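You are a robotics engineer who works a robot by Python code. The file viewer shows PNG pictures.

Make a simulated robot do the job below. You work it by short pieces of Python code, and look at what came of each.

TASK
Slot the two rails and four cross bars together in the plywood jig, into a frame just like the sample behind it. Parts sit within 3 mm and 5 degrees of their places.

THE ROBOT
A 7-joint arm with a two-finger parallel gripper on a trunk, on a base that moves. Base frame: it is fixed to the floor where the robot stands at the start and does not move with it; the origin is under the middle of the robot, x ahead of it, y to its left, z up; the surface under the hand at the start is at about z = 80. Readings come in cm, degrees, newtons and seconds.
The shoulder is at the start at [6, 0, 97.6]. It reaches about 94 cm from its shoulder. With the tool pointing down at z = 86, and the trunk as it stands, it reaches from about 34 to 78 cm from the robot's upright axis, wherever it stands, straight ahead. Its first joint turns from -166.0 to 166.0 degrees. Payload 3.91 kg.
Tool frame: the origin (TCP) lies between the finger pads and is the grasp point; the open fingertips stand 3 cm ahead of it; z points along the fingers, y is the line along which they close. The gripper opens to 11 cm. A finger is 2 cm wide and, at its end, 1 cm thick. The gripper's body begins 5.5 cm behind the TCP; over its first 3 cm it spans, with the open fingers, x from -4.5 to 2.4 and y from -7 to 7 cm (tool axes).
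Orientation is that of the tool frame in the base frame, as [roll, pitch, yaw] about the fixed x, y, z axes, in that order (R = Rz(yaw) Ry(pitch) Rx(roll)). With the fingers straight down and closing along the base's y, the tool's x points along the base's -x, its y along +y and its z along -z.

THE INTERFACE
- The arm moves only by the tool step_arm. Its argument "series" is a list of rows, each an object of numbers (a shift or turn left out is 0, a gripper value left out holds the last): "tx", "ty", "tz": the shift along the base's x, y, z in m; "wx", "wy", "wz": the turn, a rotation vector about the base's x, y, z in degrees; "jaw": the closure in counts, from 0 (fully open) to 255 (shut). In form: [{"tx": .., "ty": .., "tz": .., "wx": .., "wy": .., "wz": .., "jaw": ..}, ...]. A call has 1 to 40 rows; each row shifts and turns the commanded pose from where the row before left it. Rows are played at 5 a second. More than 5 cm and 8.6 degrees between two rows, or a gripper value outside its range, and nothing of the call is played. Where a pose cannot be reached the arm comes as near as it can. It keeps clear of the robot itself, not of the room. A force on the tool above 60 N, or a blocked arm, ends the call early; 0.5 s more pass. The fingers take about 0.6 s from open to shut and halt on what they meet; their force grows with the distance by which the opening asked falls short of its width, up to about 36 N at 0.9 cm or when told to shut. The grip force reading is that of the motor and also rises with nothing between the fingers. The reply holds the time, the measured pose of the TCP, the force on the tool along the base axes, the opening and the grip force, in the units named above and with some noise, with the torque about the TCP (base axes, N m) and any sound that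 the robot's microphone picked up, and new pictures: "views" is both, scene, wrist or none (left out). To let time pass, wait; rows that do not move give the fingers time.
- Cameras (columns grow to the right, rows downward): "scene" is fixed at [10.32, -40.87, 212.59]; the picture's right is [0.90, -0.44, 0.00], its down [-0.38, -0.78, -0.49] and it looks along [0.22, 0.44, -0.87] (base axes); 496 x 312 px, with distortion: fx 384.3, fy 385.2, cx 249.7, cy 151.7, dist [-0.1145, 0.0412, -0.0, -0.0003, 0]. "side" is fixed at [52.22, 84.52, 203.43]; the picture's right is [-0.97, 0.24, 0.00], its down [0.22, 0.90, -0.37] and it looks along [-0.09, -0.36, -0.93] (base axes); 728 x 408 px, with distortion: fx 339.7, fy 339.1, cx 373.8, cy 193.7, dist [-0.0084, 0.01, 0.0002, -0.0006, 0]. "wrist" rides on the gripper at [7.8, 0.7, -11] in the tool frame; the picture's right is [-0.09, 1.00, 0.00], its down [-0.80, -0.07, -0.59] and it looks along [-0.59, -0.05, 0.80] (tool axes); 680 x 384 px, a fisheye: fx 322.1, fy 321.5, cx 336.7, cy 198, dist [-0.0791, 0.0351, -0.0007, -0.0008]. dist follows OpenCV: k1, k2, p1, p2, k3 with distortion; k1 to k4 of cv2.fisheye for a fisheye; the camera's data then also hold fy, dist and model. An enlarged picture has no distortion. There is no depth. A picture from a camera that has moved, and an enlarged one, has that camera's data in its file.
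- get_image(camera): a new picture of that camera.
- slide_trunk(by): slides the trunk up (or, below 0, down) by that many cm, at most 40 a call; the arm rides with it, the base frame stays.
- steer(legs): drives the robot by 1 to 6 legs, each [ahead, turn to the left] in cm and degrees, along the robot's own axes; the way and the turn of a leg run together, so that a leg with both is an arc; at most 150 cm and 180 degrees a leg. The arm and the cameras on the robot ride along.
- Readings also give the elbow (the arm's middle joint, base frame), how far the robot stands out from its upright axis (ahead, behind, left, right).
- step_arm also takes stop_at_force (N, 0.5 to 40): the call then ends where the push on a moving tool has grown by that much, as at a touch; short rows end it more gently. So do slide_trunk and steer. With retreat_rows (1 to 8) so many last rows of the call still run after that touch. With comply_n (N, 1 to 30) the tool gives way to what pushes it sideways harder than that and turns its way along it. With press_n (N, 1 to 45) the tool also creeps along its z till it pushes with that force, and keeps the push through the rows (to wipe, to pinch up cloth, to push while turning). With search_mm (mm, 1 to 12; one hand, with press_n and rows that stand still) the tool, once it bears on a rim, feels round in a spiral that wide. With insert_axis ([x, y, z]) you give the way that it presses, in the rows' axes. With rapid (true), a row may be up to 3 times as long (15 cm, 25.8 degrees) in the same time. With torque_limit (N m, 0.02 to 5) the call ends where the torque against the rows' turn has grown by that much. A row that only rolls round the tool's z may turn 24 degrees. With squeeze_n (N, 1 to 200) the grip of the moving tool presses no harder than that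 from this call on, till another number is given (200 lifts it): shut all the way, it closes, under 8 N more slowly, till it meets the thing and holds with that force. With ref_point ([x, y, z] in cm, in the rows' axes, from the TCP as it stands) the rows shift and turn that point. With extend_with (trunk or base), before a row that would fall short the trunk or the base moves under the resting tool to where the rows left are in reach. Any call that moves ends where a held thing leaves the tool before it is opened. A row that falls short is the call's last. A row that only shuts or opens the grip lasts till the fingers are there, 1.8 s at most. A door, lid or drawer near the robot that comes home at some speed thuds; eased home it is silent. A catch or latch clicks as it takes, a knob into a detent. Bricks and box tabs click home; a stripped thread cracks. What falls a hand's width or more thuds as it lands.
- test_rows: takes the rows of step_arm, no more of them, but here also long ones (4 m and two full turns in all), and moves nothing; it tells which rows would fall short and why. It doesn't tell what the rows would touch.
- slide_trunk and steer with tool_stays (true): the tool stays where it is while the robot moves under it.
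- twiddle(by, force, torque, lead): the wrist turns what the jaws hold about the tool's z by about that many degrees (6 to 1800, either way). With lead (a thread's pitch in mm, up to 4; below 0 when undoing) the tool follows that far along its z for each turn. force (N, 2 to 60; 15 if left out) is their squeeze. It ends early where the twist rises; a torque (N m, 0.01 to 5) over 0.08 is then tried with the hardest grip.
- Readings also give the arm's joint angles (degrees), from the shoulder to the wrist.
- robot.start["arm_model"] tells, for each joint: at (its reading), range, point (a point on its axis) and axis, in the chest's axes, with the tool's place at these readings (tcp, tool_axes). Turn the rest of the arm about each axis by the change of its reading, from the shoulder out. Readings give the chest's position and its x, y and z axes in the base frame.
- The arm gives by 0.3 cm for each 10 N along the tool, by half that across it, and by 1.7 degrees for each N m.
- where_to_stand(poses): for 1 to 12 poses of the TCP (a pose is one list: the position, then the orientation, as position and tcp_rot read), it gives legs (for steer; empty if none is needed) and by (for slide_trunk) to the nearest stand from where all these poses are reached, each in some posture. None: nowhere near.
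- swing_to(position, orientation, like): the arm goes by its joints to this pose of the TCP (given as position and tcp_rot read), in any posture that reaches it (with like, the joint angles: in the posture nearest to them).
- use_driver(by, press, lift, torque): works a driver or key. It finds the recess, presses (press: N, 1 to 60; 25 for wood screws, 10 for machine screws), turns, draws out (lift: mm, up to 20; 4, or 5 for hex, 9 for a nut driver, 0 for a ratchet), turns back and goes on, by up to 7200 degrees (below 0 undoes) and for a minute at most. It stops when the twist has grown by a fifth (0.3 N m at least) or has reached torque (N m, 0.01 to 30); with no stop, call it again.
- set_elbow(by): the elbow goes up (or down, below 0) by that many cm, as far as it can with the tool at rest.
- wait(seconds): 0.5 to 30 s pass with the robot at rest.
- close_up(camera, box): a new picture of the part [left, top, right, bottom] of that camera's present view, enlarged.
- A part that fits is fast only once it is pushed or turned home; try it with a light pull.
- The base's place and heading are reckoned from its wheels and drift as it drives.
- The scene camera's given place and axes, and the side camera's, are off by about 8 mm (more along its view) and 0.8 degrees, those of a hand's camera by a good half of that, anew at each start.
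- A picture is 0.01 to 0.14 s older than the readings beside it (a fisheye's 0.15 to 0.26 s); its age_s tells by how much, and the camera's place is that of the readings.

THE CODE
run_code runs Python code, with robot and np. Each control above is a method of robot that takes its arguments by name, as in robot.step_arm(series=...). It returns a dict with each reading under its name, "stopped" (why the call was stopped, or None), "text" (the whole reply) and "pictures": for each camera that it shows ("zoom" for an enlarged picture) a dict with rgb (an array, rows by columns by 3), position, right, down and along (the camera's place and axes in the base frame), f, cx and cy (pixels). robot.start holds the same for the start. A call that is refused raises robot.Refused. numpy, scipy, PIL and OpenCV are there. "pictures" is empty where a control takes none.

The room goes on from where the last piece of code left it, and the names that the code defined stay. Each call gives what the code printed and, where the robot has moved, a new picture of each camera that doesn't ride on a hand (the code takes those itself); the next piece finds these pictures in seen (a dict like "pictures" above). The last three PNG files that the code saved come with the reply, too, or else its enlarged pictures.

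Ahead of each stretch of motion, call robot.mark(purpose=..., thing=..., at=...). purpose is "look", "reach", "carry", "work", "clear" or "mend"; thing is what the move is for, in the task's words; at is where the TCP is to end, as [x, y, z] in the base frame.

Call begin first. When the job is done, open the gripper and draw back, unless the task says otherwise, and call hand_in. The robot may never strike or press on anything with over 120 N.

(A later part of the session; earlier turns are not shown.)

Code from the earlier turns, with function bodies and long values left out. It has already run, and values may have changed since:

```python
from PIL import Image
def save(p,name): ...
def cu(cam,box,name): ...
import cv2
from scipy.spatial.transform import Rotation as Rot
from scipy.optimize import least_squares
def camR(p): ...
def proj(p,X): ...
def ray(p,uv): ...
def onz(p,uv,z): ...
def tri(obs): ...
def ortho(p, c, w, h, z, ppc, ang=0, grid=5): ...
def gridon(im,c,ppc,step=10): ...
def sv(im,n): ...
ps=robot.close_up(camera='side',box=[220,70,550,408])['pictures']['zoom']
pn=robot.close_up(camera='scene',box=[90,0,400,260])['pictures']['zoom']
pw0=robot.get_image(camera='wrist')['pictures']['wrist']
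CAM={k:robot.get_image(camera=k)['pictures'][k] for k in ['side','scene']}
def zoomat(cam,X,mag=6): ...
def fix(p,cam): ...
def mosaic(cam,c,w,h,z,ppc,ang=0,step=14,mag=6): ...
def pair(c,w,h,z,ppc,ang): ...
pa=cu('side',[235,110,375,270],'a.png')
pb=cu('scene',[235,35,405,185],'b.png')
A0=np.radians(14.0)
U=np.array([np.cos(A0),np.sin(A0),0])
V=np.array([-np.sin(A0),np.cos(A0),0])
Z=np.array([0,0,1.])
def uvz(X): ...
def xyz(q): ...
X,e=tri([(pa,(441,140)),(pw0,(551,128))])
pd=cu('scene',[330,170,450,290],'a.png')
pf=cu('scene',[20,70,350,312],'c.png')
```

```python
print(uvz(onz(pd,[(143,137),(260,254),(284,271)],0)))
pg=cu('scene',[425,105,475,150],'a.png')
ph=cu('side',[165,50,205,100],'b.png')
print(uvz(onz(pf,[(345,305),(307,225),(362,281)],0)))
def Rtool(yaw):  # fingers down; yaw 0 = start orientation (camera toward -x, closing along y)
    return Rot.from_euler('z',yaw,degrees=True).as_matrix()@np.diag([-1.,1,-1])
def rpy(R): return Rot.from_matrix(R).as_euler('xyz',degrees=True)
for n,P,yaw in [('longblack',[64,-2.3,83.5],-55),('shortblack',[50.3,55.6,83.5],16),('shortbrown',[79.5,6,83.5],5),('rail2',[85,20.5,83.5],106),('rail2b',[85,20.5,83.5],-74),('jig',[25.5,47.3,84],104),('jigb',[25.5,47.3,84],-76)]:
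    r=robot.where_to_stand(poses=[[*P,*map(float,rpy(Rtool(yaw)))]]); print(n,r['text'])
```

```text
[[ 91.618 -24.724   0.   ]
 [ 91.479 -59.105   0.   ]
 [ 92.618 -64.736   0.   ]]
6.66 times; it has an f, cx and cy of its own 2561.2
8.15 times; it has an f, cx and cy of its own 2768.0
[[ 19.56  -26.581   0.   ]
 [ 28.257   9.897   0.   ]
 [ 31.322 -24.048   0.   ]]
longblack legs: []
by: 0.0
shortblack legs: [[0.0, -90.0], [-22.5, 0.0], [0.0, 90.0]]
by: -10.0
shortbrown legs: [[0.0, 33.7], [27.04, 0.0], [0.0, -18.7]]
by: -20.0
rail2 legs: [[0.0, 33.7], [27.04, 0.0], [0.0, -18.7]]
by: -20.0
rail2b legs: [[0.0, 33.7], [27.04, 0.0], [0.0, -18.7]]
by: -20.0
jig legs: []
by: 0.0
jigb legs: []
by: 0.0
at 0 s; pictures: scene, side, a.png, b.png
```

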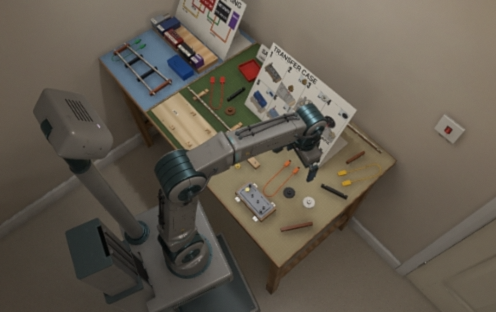

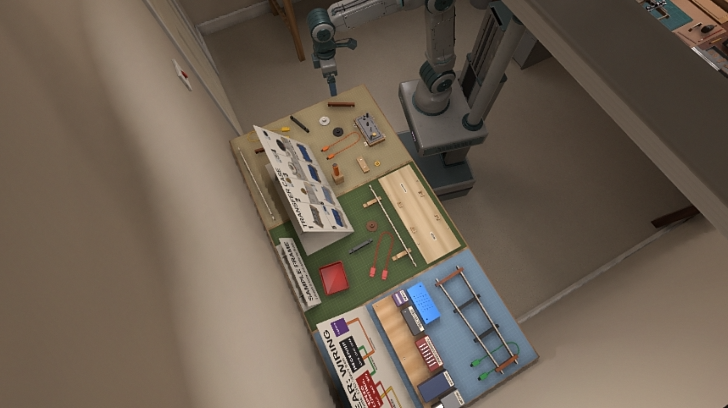

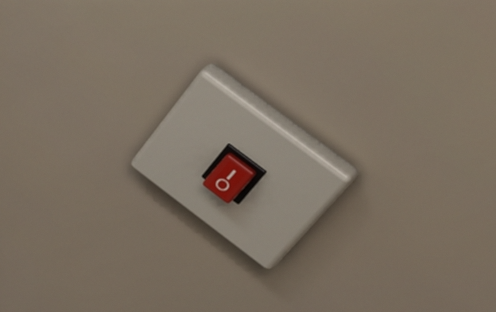

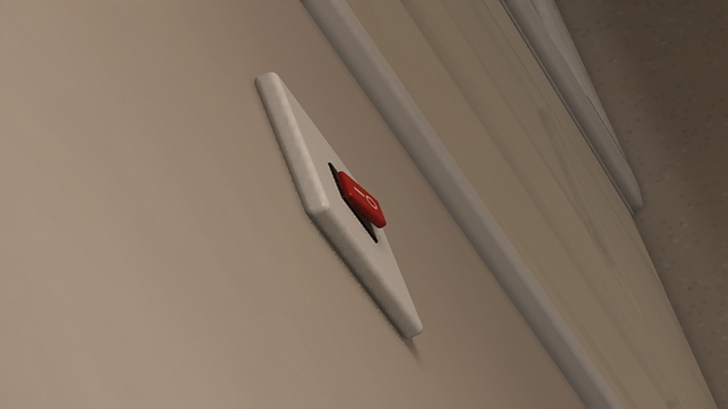

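```python
for a,b in [((212,63),(307,216)),((358,170),(254,79)),((131,165),(423,335))]:
    X,e=tri([(pg,a),(ph,b)]); print(uvz(X),e)
P0=np.array(robot.start['position']); R0=Rot.from_euler('xyz',robot.start['tcp_rot'],degrees=True).as_matrix()
def onplane(p,uv,n,d):
    r=ray(p,uv); t=(d-p['position']@n)/(r@n); return p['position']+r*t[:,None]
for xx,pts in [(2.4,[(122,292),(553,277),(113,325),(563,315),(104,380),(579,375)]),(1.0,[(222,166),(207,168),(450,151),(466,151),(133,270),(548,255)])]:
    X=onplane(pw0,pts,R0[:,0],P0@R0[:,0]+xx); print((X-P0)@R0)
pg=cu('scene',[275,90,350,190],'a.png')
ph=cu('side',[300,5,365,100],'b.png')
pi_=cu('side',[390,0,530,200],'c.png')
for n in 'ab': 
    im=Image.open(n+'.png'); im.resize((im.width*2,im.height*2),Image.LANCZOS).save(n+'.png')
```

```text
[ 92.309 -29.014 114.718] [0.41, 0.41]
[ 92.268 -36.835 114.847] [0.42, 0.42]
[ 91.524 -29.065 106.886] [0.43, 0.43]
[[ 2.4   -5.699 -7.192]
 [ 2.4    5.276 -7.381]
 [ 2.4   -5.48  -8.279]
 [ 2.4    5.046 -8.472]
 [ 2.4   -5.076 -9.814]
 [ 2.4    4.841 -9.966]]
[[ 1.    -5.555  1.559]
 [ 1.    -6.387  1.536]
 [ 1.     5.183  1.325]
 [ 1.     5.981  1.27 ]
 [ 1.    -7.29  -5.159]
 [ 1.     6.722 -5.543]]
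3.09 times; it has an f, cx and cy of its own 1187.7
4.28 times; it has an f, cx and cy of its own 1454.1
2.03 times; it has an f, cx and cy of its own 691.1
at 0 s; pictures: c.png, a.png, b.png
```

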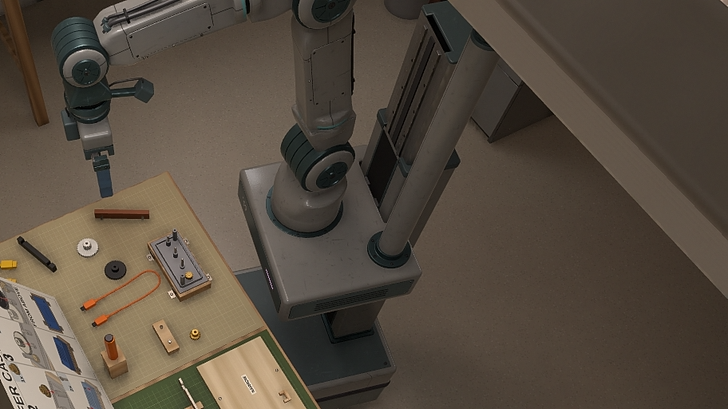

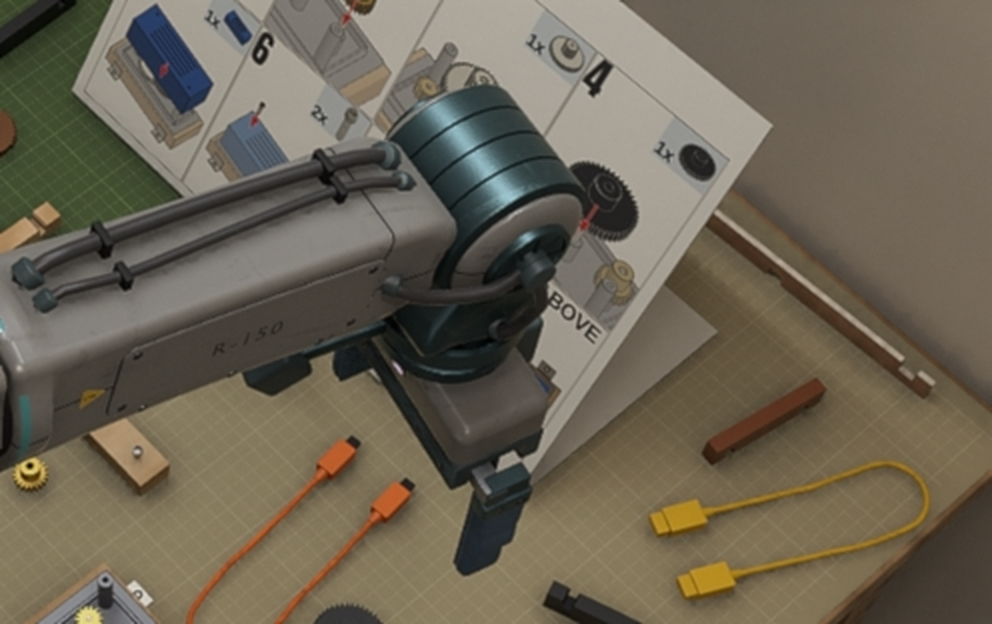

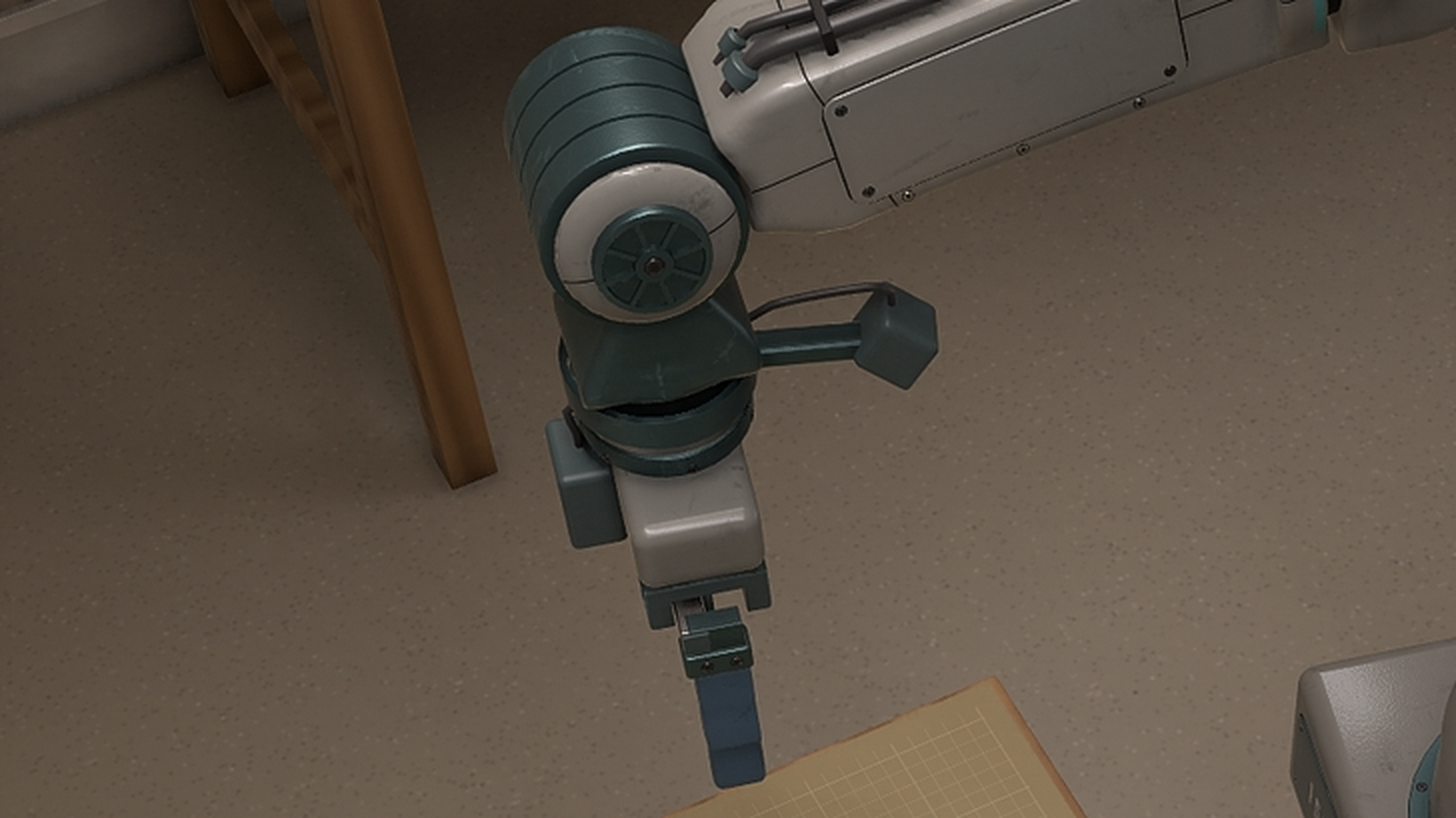

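```python
p1=cu('side',[385,70,495,205],'a.png')
p2=cu('scene',[150,170,300,312],'b.png')
for n in 'ab': 
    im=Image.open(n+'.png'); im.resize((im.width*2,im.height*2),Image.LANCZOS).save(n+'.png')
```

```text
3.02 times; it has an f, cx and cy of its own 1024.4
2.14 times; it has an f, cx and cy of its own 820.6
at 0 s; pictures: a.png, b.png
```

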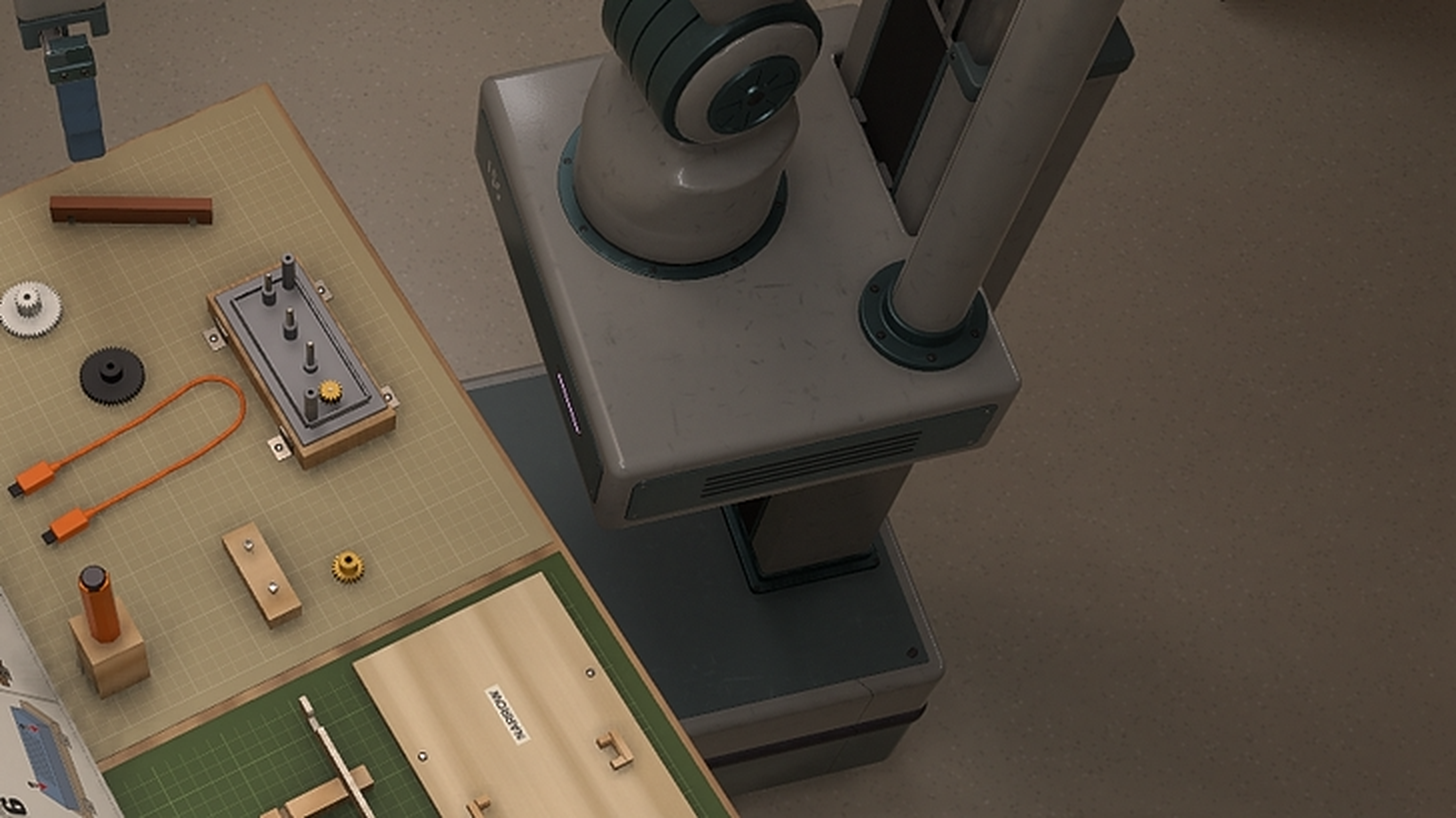

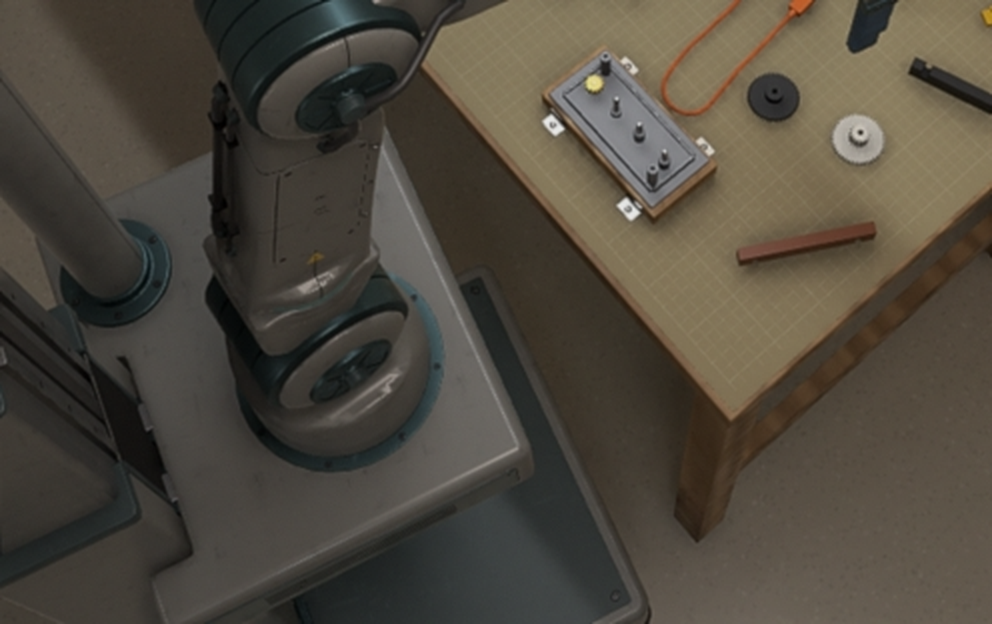

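```python
X,e=tri([(p1,(486/2,80/2)),(p2,(524/2,452/2))]); print('platform FR',X,e)
Xs=onz(p1,np.array([(612,478),(1020,380),(484,80)])/2,81.5); print(Xs,uvz(Xs))
X,e=tri([(p1,(267/2,84/2)),(p2,(732/2,418/2))]); print('table FR',X,uvz(X),e)
print('edge',uvz(onz(p1,np.array([(267,84),(740,818)])/2,79.6)))
Xs=onz(p2,np.array([(698,543),(674,514)])/2,0); print('leg',Xs,uvz(Xs))
print('base',onz(p2,np.array([(488,268),(648,598)])/2,25))
AM=robot.start['arm_model']
Q0=np.array(AM['at']);PT=np.array(AM['point']);AX=np.array(AM['axis']);AX/=np.linalg.norm(AX,axis=1,keepdims=True);RNG=np.array(AM['range'])
def fk(q,chest,Rc=np.eye(3)):
    R=np.eye(3);t=np.zeros(3);Ts=[]
    for i in range(7):
        Ri=Rot.from_rotvec(AX[i]*np.radians(q[i]-Q0[i])).as_matrix(); ti=PT[i]-Ri@PT[i]
        t=R@ti+t;R=R@Ri;Ts.append((Rc@R,Rc@t+chest))
    R,t=Ts[-1]
    return R@np.array(AM['tcp'])+t,R@np.array(AM['tool_axes']).T,Ts
def ik(P,R,q0,chest,Rc=np.eye(3)):
    def f(q):
        p,r,_=fk(q,chest,Rc); return np.r_[p-P,Rot.from_matrix(r@R.T).as_rotvec()*30,(q-q0)*0.002]
    s=least_squares(f,np.clip(q0,RNG[:,0]+.1,RNG[:,1]-.1),bounds=(RNG[:,0],RNG[:,1])); return s.x,np.linalg.norm(s.fun[:6])
print(fk(Q0,np.array(robot.start['chest position']))[:2])
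for q4 in [2,10,15,20,25,30,40]:
    q=Q0.copy();q[3]=q4;_,_,Ts=fk(q,np.zeros(3)); print(q4,np.linalg.norm(Ts[5][0]@PT[5]+Ts[5][1]-PT[1]))
def row(dP,dR,jaw=None):
    w=np.degrees(Rot.from_matrix(dR).as_rotvec())
    d=dict(tx=dP[0]/100,ty=dP[1]/100,tz=dP[2]/100,wx=w[0],wy=w[1],wz=w[2]); d={k:float(v) for k,v in d.items()}
    if jaw is not None: d['jaw']=int(jaw)
    return d
for P,yaw in [([50.3,55.6,83.3],16),([46.3,55.6,83.3],16),([76,6,83.3],5),([78,6,83.3],5)]:
    print(robot.test_rows(series=[row(np.array(P)-P0,Rtool(yaw)@R0.T)])['text'])
```

```text
platform FR [ 16.414 -13.294  79.831] [0.27, 0.27]
[[ 17.215  22.365  81.5  ]
 [-12.394  21.664  81.5  ]
 [ 16.784 -11.926  81.5  ]] [[ 22.114  17.536  81.5  ]
 [ -6.785  24.019  81.5  ]
 [ 13.4   -15.632  81.5  ]]
table FR [ 32.375 -17.899  78.633] [ 27.083 -25.2    78.633] [0.45, 0.45]
edge [[ 27.064 -24.192  79.6  ]
 [ 26.772  41.961  79.6  ]]
leg [[ 35.151 -16.069   0.   ]
 [ 34.058 -11.76    0.   ]] [[ 30.22  -24.095   0.   ]
 [ 30.202 -19.65    0.   ]]
base [[ 24.242  18.91   25.   ]
 [ 24.873 -21.567  25.   ]]
(array([ 47.88,   2.46, 111.35]), array([[-1.,  0.,  0.],
       [ 0.,  1.,  0.],
       [ 0.,  0., -1.]]))
2 73.1074110713792
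10 73.36826953533603
15 73.35010059172929
20 73.19253650692112
25 72.8958787097065
30 72.46069475812588
40 71.17834268086037
every row is in reach
every row is in reach
every row is in reach
every row is in reach
at 0 s; pictures: scene, side
```

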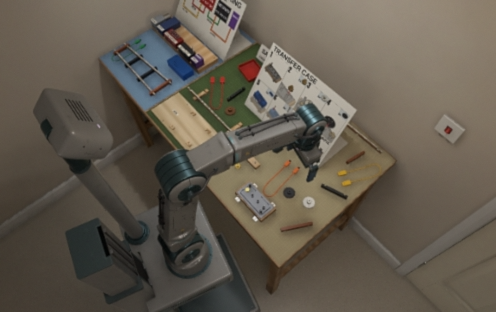

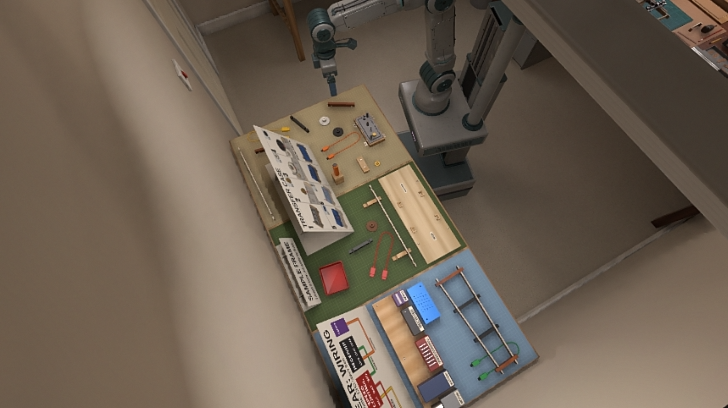

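```python
for i in range(4):
    p=robot.get_image(camera='wrist')['pictures']['wrist']; print(p['position'],p['right']*100,p['along']*100)
p1=cu('wrist',[220,0,480,147],'a.png'); print({k:v for k,v in p1.items() if k!='rgb'})
p2=cu('wrist',[250,130,430,290],'b.png'); print({k:v for k,v in p2.items() if k!='rgb'})
p3=cu('wrist',[420,130,580,290],'c.png'); print({k:v for k,v in p3.items() if k!='rgb'})
```

```text
[ 39.87   3.06 122.39] [ 8.77 99.61 -0.08] [ 59.24  -5.28 -80.39]
[ 39.87   3.06 122.39] [ 8.77 99.61 -0.08] [ 59.24  -5.28 -80.39]
[ 39.87   3.06 122.39] [ 8.77 99.61 -0.08] [ 59.24  -5.28 -80.39]
[ 39.87   3.06 122.39] [ 8.77 99.61 -0.08] [ 59.24  -5.28 -80.39]
2.01 times; it has an f, cx and cy of its own 647.4
{'position': array([ 39.87,   3.06, 122.39]), 'right': array([ 0.088,  0.996, -0.001]), 'down': array([ 0.801, -0.07 ,  0.595]), 'along': array([ 0.592, -0.053, -0.804]), 'f': 647.4, 'cx': 298.9, 'cy': 655.6, 'age_s': 0.165}
3.53 times; it has an f, cx and cy of its own 1135.8
{'position': array([ 39.87,   3.06, 122.39]), 'right': array([ 0.088,  0.996, -0.001]), 'down': array([ 0.801, -0.07 ,  0.595]), 'along': array([ 0.592, -0.053, -0.804]), 'f': 1135.8, 'cx': 326.7, 'cy': 292.2, 'age_s': 0.165}
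2.72 times; it has an f, cx and cy of its own 874.7
{'position': array([ 39.87,   3.06, 122.39]), 'right': array([ 0.088,  0.996, -0.001]), 'down': array([ 0.801, -0.07 ,  0.595]), 'along': array([ 0.592, -0.053, -0.804]), 'f': 874.7, 'cx': -233.0, 'cy': 292.0, 'age_s': 0.165}
at 0 s; pictures: a.png, b.png, c.png
```

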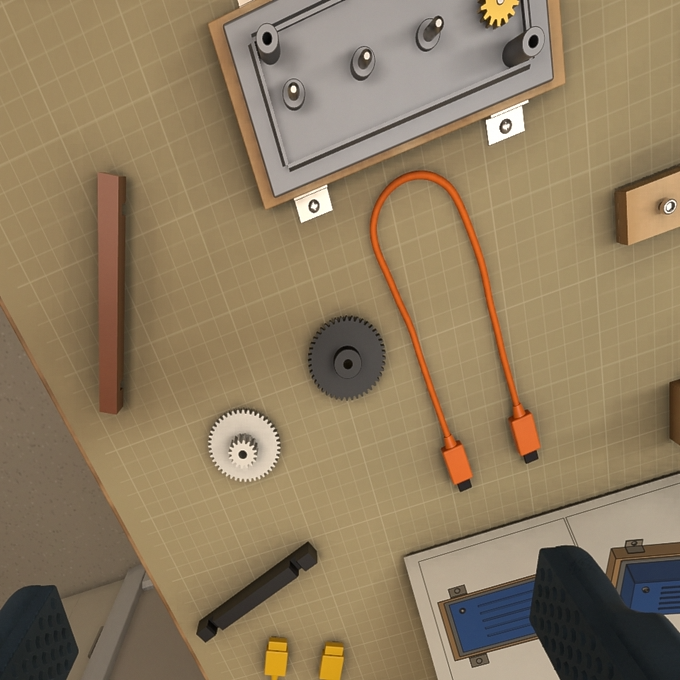

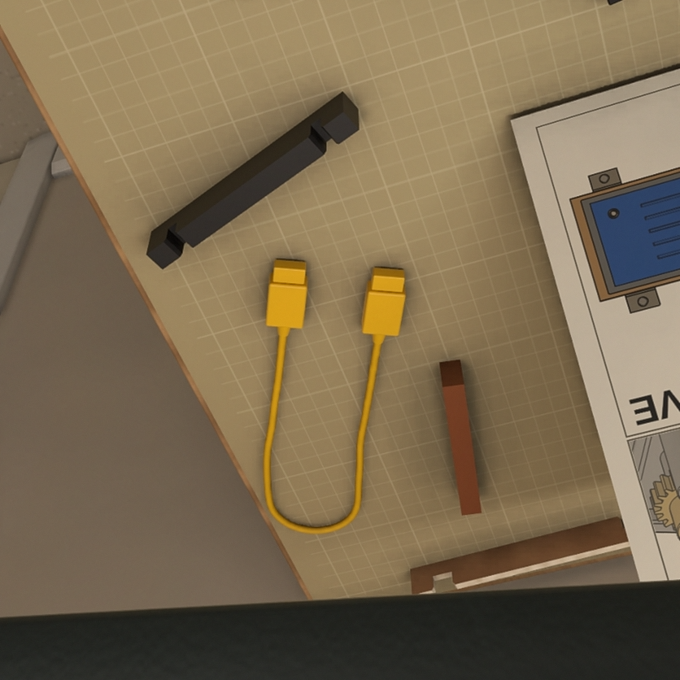

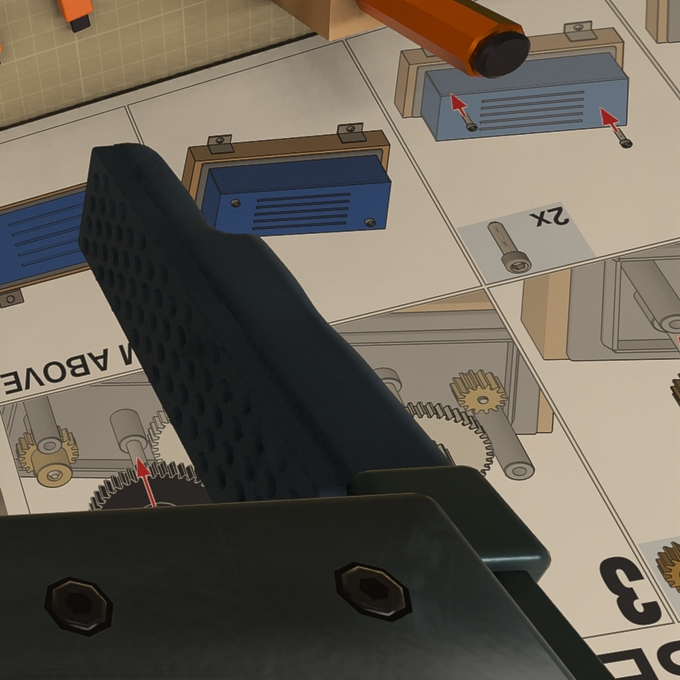

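```python
p4=cu('wrist',[110,130,270,290],'a.png')
X=onplane(p3,[(92,148),(80,243),(205,503),(290,498)],R0[:,1],P0@R0[:,1]+5.5); print((X-P0)@R0)
Rc_nom=R0.T@camR(p3); tc_nom=R0.T@(p3['position']-P0); print(Rc_nom.T,tc_nom)
ph=cu('side',[318,60,348,100],'b.png')
pg=cu('scene',[295,140,335,185],'c.png')
```

```text
2.93 times; it has an f, cx and cy of its own 944.2
[[ 0.586  5.5    2.351]
 [-1.289  5.5    2.255]
 [-1.548  5.5   -3.541]
 [ 0.162  5.5   -4.906]]
[[-0.088  0.996  0.001]
 [-0.802 -0.07  -0.593]
 [-0.591 -0.053  0.805]] [  7.911   0.6   -11.104]
10.18 times; it has an f, cx and cy of its own 3458.6
6.90 times; it has an f, cx and cy of its own 2650.0
at 0 s; pictures: a.png, b.png, c.png
```

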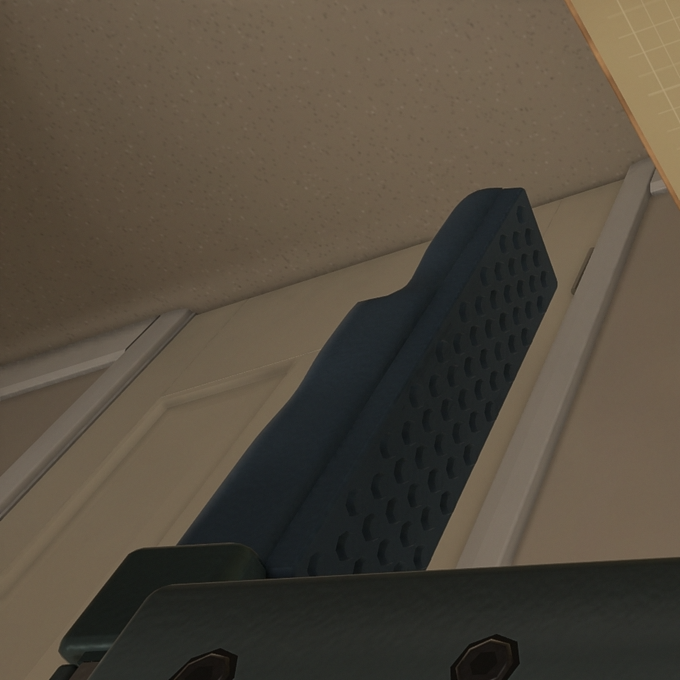

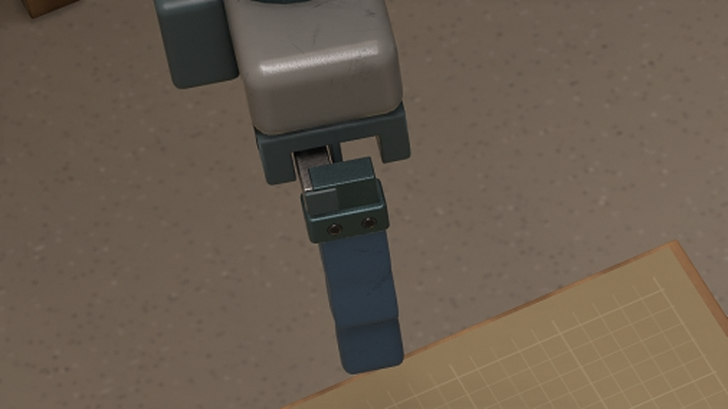

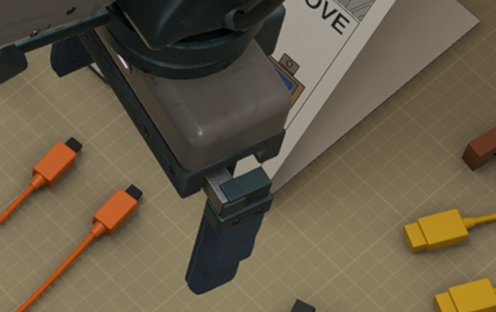

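```python
X=onplane(p4,[(524,190),(557,284),(428,570),(290,572)],R0[:,1],P0@R0[:,1]-5.5); print((X-P0)@R0)
FING=[(p3,(92,148),(1,1)),(p3,(80,243),(-1,1)),(p4,(524,190),(1,-1)),(p4,(557,284),(-1,-1))]
SH=[]
def wz(box): return robot.close_up(camera='wrist',box=[int(b) for b in box])['pictures']['zoom']
def shot(r,name=''):
    full=robot.get_image(camera='wrist')['pictures']['wrist']
    zs=[wz([x,y,x+150,y+150]) for y in (0,140) for x in (110,215,320,425)]
    s=dict(name=name,r={k:v for k,v in r.items() if k!='pictures'},full=full,z=zs,Rn=camR(full),tn=np.array(full['position']))
    s['R']=s['Rn'];s['t']=s['tn']; SH.append(s); return s
def posed(p,R,t):
    q=dict(p); q['right'],q['down'],q['along']=R[:,0],R[:,1],R[:,2]; q['position']=t; return q
def wortho(s,c,w,h,z,ppc,ang,extra=[]):
    acc=0;ws=0
    for p in s['z']+extra:
        p=posed(p,s['R'],s['t']); im=ortho(p,c,w,h,z,ppc,ang).astype(float)
        q=dict(p); H,W=p['rgb'].shape[:2]
        m=np.minimum.outer(np.minimum(np.arange(H),np.arange(H)[::-1]),np.minimum(np.arange(W),np.arange(W)[::-1])); q['rgb']=np.clip((m-3)*4,0,255)
        wt=ortho(q,c,w,h,z,ppc,ang).astype(float)[...,None]*(p['f']/1000)**4
        acc=acc+im*wt; ws=ws+wt
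    return (acc/np.maximum(ws,1e-6)).astype(np.uint8)
def uvticks(im,cuv,ppc,step=5):
    im=im.copy();H,W=im.shape[:2]
    for x in np.arange(-200,200,step):
        i=int(round(H/2-(x-cuv[0])*ppc))
        if 0<=i<H: cv2.line(im,(0,i),(14,i),(0,255,255),1); cv2.putText(im,'u%g'%x,(2,i-2),0,0.4,(255,255,0),1)
        j=int(round(W/2-(x-cuv[1])*ppc))
        if 0<=j<W: cv2.line(im,(j,0),(j,14),(0,255,255),1); cv2.putText(im,'v%g'%x,(j+2,12),0,0.4,(255,255,0),1)
    return im
s0=shot(robot.start,'start')
c=[58,0,80]
sv(uvticks(wortho(s0,xyz(c),56,66,80,16,14),c,16),'a.png')
c=[58,18,80]
sv(uvticks(mosaic('side',xyz(c),90,66,79.6,16,14,step=22,mag=4),c,16),'b.png')
```

```text
[[ 1.044 -5.5    1.503]
 [-0.734 -5.5    1.479]
 [-0.823 -5.5   -4.121]
 [ 1.106 -5.5   -5.597]]
at 0 s; pictures: a.png, b.png
```

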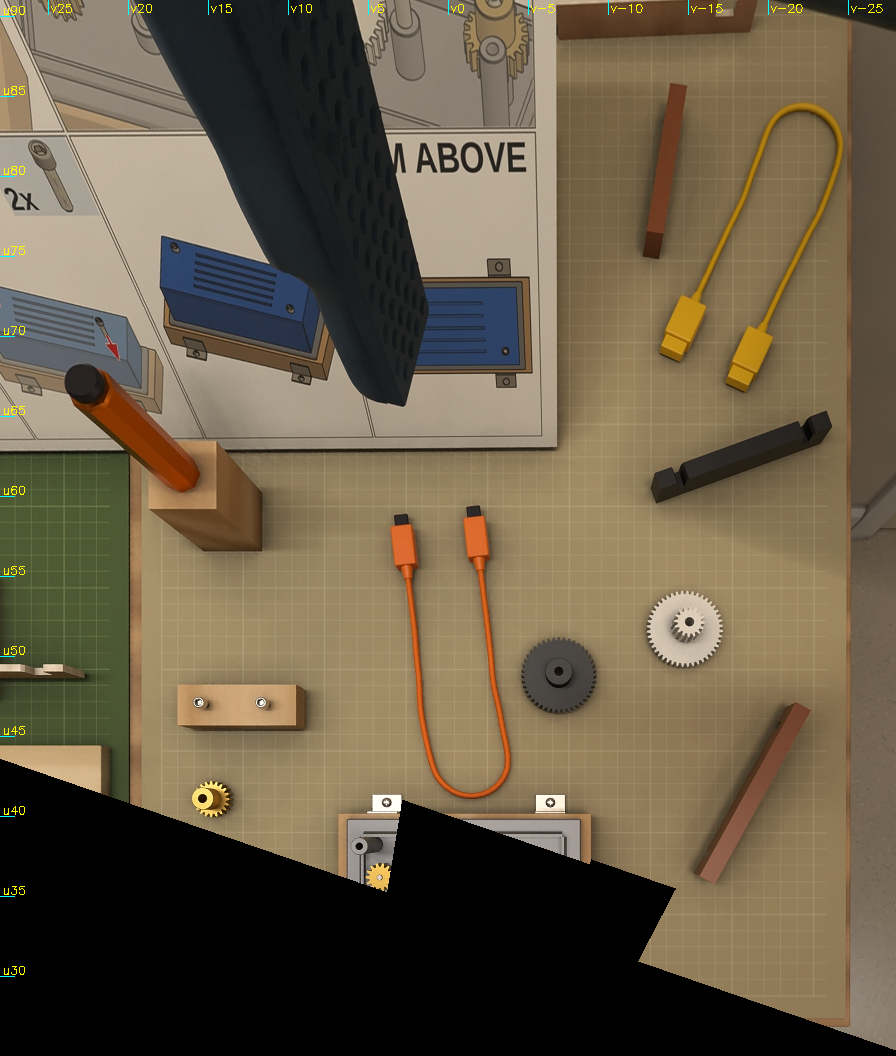

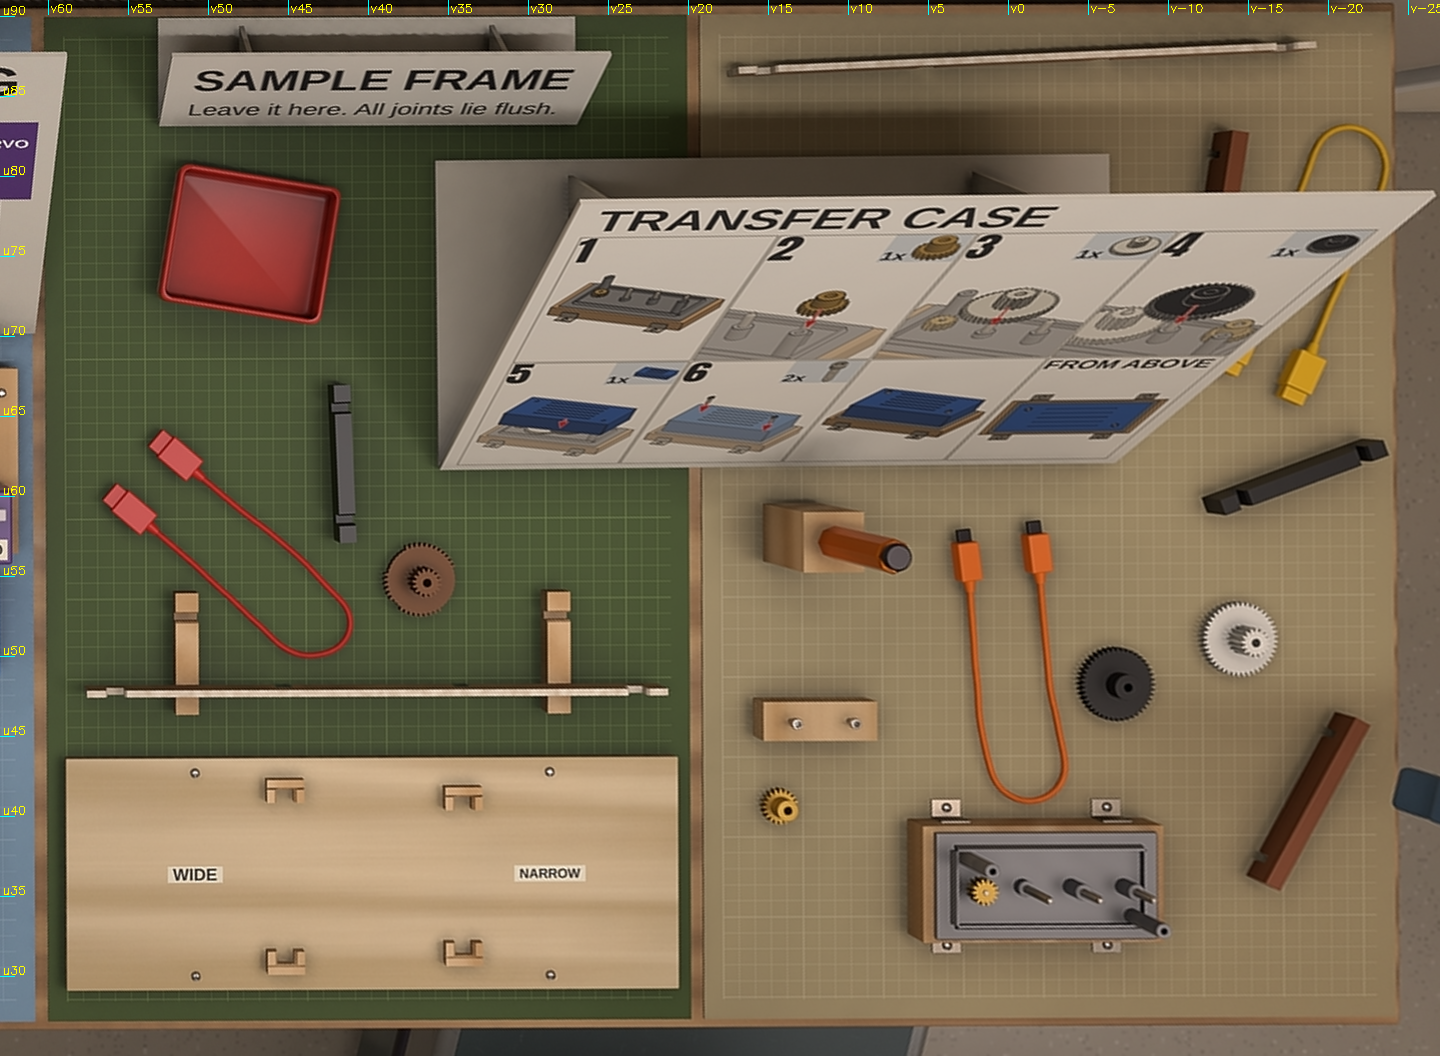

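```python
from scipy.ndimage import map_coordinates, gaussian_filter1d
RT0=np.array([U,V,Z])   # base -> table (first guess)
MATS={'tan':dict(u0=29.0,v0=18.0,nu=60,nv=40),'green':dict(u0=29.0,v0=59.1,nu=60,nv=37)}
def segs(name):
    m=MATS[name];o=[]
    for i in range(m['nu']+1):
        for j in range(m['nv']+1):
            if j<m['nv']: o.append((i,-j-.5,0,i%5==0))
            if i<m['nu']: o.append((i+.5,-j,1,j%5==0))
    return np.array(o,float)
SEG={k:segs(k) for k in MATS}
def ridge_obs(pics,R,t,mats,span=0.3,major=False,minppc=9):
    out=[]
    offs=np.arange(-span-0.12,span+0.1201,0.015); al=np.linspace(-.33,.33,9)
    for p in pics:
        q=posed(p,R,t); rgb=np.asarray(p['rgb']).astype(np.float32); g=np.log(rgb.mean(2)+5); H,W=g.shape
        for mi,name in enumerate(MATS):
            if name not in mats: continue
            S=SEG[name]; m=MATS[name]
            if major: S=S[S[:,3]>0]
            C=np.c_[S[:,0]+m['u0'],S[:,1]+m['v0'],np.full(len(S),80.)]
            N=np.eye(3)[S[:,2].astype(int)];T=np.eye(3)[1-S[:,2].astype(int)]
            uv=proj(q,C); ppc=np.linalg.norm(proj(q,C+N*.1)-uv,axis=1)*10
            ok=((C-t)@R[:,2]>3)&(uv[:,0]>ppc*.6)&(uv[:,0]<W-ppc*.6)&(uv[:,1]>ppc*.6)&(uv[:,1]<H-ppc*.6)&(ppc>minppc)
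            if not ok.any(): continue
            S,C,N,T=S[ok],C[ok],N[ok],T[ok]
            X=C[:,None,None]+offs[None,:,None,None]*N[:,None,None]+al[None,None,:,None]*T[:,None,None]
            w=proj(q,X.reshape(-1,3)); I=map_coordinates(g,[w[:,1],w[:,0]],order=1,mode='nearest').reshape(len(C),len(offs),len(al))
            pr=gaussian_filter1d(I.mean(2),1.5,axis=1); k=8
            rd=pr[:,k:-k]-0.5*(pr[:,:-2*k]+pr[:,2*k:]); asym=np.abs(pr[:,:-2*k]-pr[:,2*k:]); j=rd.argmax(1); n=np.arange(len(C))
            good=(j>0)&(j<rd.shape[1]-1)&(rd[n,j]>0.012)&(asym[n,j]<0.7*rd[n,j])&(np.ptp(I.reshape(len(C),-1),axis=1)<(0.25 if name=='tan' else 0.6))
            col=rgb[uv[ok][:,1].astype(int),uv[ok][:,0].astype(int)]
            good&=((col[:,1]>col[:,0]) & (col[:,1]>1.2*col[:,2])) if name=='green' else ((col[:,0]>1.25*col[:,2])&(col[:,0]<1.33*col[:,1])&(col[:,0]>col[:,1]))
            j=np.clip(j,1,rd.shape[1]-2); a,b,c_=rd[n,j-1],rd[n,j],rd[n,j+1]; o=offs[k:-k][j]+0.015*0.5*(a-c_)/np.minimum(a-2*b+c_,-1e-9)
            d=((C+o[:,None]*N)-t)@R; d/=np.linalg.norm(d,axis=1,keepdims=True)
            ax=S[:,2].astype(int)
            out.append(np.c_[d,ax,S[n,ax],np.full(len(C),mi),S[:,3],rd[n,j],o,C[:,:2]][good])
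    return np.vstack(out)
def gres(ob,R,t,org=None):
    d=ob[:,:3]@R.T; X=t+d*((80-t[2])/d[:,2])[:,None]; ax=ob[:,3].astype(int)
    if org is None: org=np.array([[m['u0'],m['v0']] for m in MATS.values()])
    return X[np.arange(len(X)),ax]-ob[:,4]-org[ob[:,5].astype(int),ax]
def gridfit(pics,R,t,mats=('tan','green'),sched=((1.2,True),(0.6,True),(0.3,False),(0.15,False),(0.08,False)),verbose=True):
    for span,mj in sched:
        ob=ridge_obs(pics,R,t,mats,span,mj)
        f=lambda x: gres(ob,Rot.from_rotvec(x[:3]/50).as_matrix()@R,t+x[3:])
        x=least_squares(f,np.zeros(6),loss='soft_l1',f_scale=span/10).x
        x=least_squares(f,x,loss='cauchy',f_scale=max(span/10,0.025)).x
        e=f(x); R=Rot.from_rotvec(x[:3]/50).as_matrix()@R; t=t+x[3:]
    if verbose: print('n',len(ob),'mad %.3f'%np.median(abs(e)),'major/minor',[round(np.median(ob[(ob[:,3]==a)&(ob[:,6]>0),7])/np.median(ob[(ob[:,3]==a)&(ob[:,6]==0),7]),2) for a in (0,1)],t)
    return R,t,ob,e
R,t,ob,e=gridfit(s0['z'],RT0@s0['Rn'],RT0@s0['tn'],mats=('tan',))
s0['R'],s0['t']=R,t
print(RT0@s0['tn'],np.degrees(Rot.from_matrix(R@(RT0@s0['Rn']).T).as_rotvec()))
FX={}
for cam in ['side','scene']:
    pics=[zoomat(cam,xyz([u,v,80])) for u in (35,47,59,71,83) for v in (-18,-6,6,18,30,42,54)]
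    R,t,ob,e=gridfit(pics,RT0@camR(pics[0]),RT0@pics[0]['position'],mats=('tan',))
    for it in range(3):
        ob=ridge_obs(pics,R,t,('tan','green'),0.25 if it==0 else 0.1)
        f=lambda x: gres(ob,Rot.from_rotvec(x[:3]/50).as_matrix()@R,t+x[3:6],np.array([[29,18],[29+x[6],59.1+x[7]]]))
        x=least_squares(f,np.zeros(8),loss='cauchy',f_scale=0.03).x; e=f(x); R=Rot.from_rotvec(x[:3]/50).as_matrix()@R; t=t+x[3:6]
    print(cam,x[6:],t,RT0@pics[0]['position'],np.median(abs(e)),len(e),np.degrees(Rot.from_matrix(R@(RT0@camR(pics[0])).T).as_rotvec()))
    FX[cam]=(R,t)
    for mi in (0,1):
        for a in (0,1):
            k=(ob[:,5]==mi)&(ob[:,3]==a)&(abs(e)<0.08); print(mi,a,np.polyfit(ob[k,4],e[k],1)*[1000,1])
```

```text
n 3025 mad 0.008 major/minor [np.float64(1.66), np.float64(1.78)] [ 39.502  -6.274 121.59 ]
[ 39.426  -6.676 122.39 ] [0.133 0.118 0.058]
n 17716 mad 0.011 major/minor [np.float64(1.77), np.float64(1.86)] [ 71.425  69.293 203.908]
side [-0.01  -0.086] [ 71.413  69.309 203.889] [ 71.116  69.376 203.43 ] 0.010586883592072382 24643 [ 0.031 -0.08  -0.216]
0 0 [-0.066  0.002]
0 1 [0.057 0.002]
1 0 [ 0.064 -0.002]
1 1 [0.072 0.002]
n 7832 mad 0.011 major/minor [np.float64(1.79), np.float64(1.89)] [  0.403 -41.24  212.383]
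scene [ 0.001 -0.082] [  0.339 -41.249 212.339] [  0.126 -42.153 212.59 ] 0.009404603787842802 13603 [ 0.252  0.098 -0.344]
0 0 [ 0.078 -0.002]
0 1 [-0.012 -0.   ]
1 0 [-0.248  0.007]
1 1 [0.198 0.003]
at 0 s; pictures: 197_zoom.png, 198_zoom.png, 199_zoom.png
```

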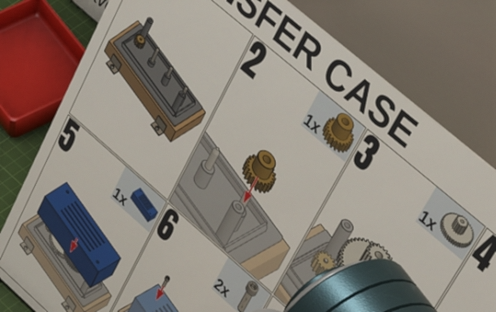

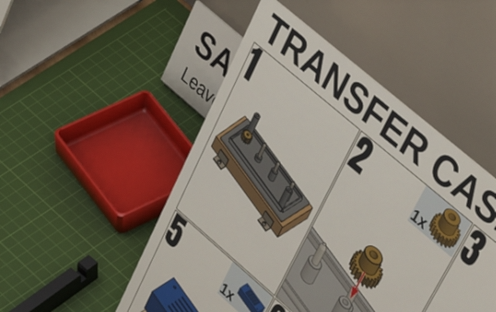

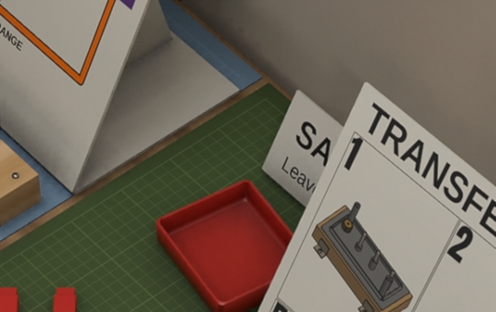

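```python
MATS['green']['v0']=59.015
def fz(cam,X,mag=6):
    p=posed(CAM[cam],*FX[cam]); u,v=proj(p,X)[0]; H,W=p['rgb'].shape[:2]; w=W/mag/2; h=H/mag/2
    box=[max(0,u-w),max(0,v-h),min(W,u+w),min(H,v+h)]
    return posed(robot.close_up(camera=cam,box=[int(round(b)) for b in box])['pictures']['zoom'],*FX[cam])
NOM={'side':ps,'scene':pn}
def oldpix(cam,c,w,h,z,ppc,ang,px):
    a=np.radians(ang); up=np.array([np.cos(a),np.sin(a)]); rt=np.array([np.sin(a),-np.cos(a)])
    XY=np.array(c[:2])+((px[0]-int(w*ppc)/2)/ppc)*rt-((px[1]-int(h*ppc)/2)/ppc)*up
    return posed(NOM[cam],*FX[cam]),proj(NOM[cam],[*XY,z])[0]
L=[('sblack',([50.3,55.6],6,14,81.6,50,13.8),[((134,111),(184,115)),((154,597),(207,601))]),
('lblack',([64,-2.3],6,14,81.6,50,-55),[((154,118),(165,59)),((147,651),(159,594))]),
('lbrown',([44.5,-7.5],6,14,81.6,50,-15),[((145,69),(194,35)),((149,650),(198,620))]),
('sbrown',([79.5,6],6,14,81.6,50,5),[((106,153),(158,130))]),
('rail2',([84,20.5],50,16,81.6,25,13.8),[((1059,161),(1087,152))]),
('sample rail',([17.5,89.3],42,20,82,30,13.8),[((97,238),(141,254)),((107,412),(151,429)),((1155,135),(1197,147)),((1169,403),(1213,416))]),
('sample brown',([17.5,89.3],42,20,82,30,13.8),[((1100,99),(1142,112)),((1118,445),(1160,459)),((148,191),(193,209)),((161,452),(207,469))]),
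('sample black',([17.5,89.3],42,20,82,30,13.8),[((788,130),(831,144)),((804,448),(848,463)),((461,162),(505,177)),((476,450),(521,466))])]
for n,a,pp in L:
    for s_,c_ in pp: print(n,*tri([oldpix('side',*a,s_),oldpix('scene',*a,c_)]))
j1=fz('side',[36.6,40,81],9); j2=fz('scene',[36.6,40,81],8)
sv(cv2.resize(j1['rgb'],None,fx=2,fy=2,interpolation=cv2.INTER_CUBIC),'a.png');sv(cv2.resize(j2['rgb'],None,fx=2,fy=2,interpolation=cv2.INTER_CUBIC),'b.png')
```

```text
sblack [67.377 42.046 81.767] [0.02, 0.02]
sblack [57.653 41.704 81.76 ] [0.01, 0.01]
lblack [ 63.238 -22.22   81.768] [0.0, 0.0]
lblack [ 59.592 -12.185  81.782] [0.01, 0.01]
lbrown [ 46.413 -20.732  81.78 ] [0.0, 0.0]
lbrown [ 36.22  -15.088  81.808] [0.01, 0.01]
sbrown [ 82.794 -13.372  81.775] [0.01, 0.01]
rail2 [ 88.137 -18.05   81.768] [0.0, 0.0]
sample rail [ 41.152 100.432  81.852] [0.0, 0.0]
sample rail [ 35.309 100.147  81.852] [0.02, 0.02]
sample rail [44.346 64.97  81.827] [0.01, 0.01]
sample rail [35.363 64.563 81.792] [0.01, 0.01]
sample brown [45.55  66.809 81.808] [0.01, 0.01]
sample brown [33.956 66.299 81.836] [0.02, 0.02]
sample brown [42.677 98.744 81.766] [0.02, 0.02]
sample brown [33.955 98.351 81.799] [0.0, 0.0]
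sample black [44.592 77.265 81.803] [0.0, 0.0]
sample black [33.931 76.81  81.8  ] [0.01, 0.01]
sample black [43.604 88.226 81.806] [0.01, 0.01]
sample black [33.945 87.797 81.798] [0.0, 0.0]
at 0 s; pictures: a.png, b.png
```

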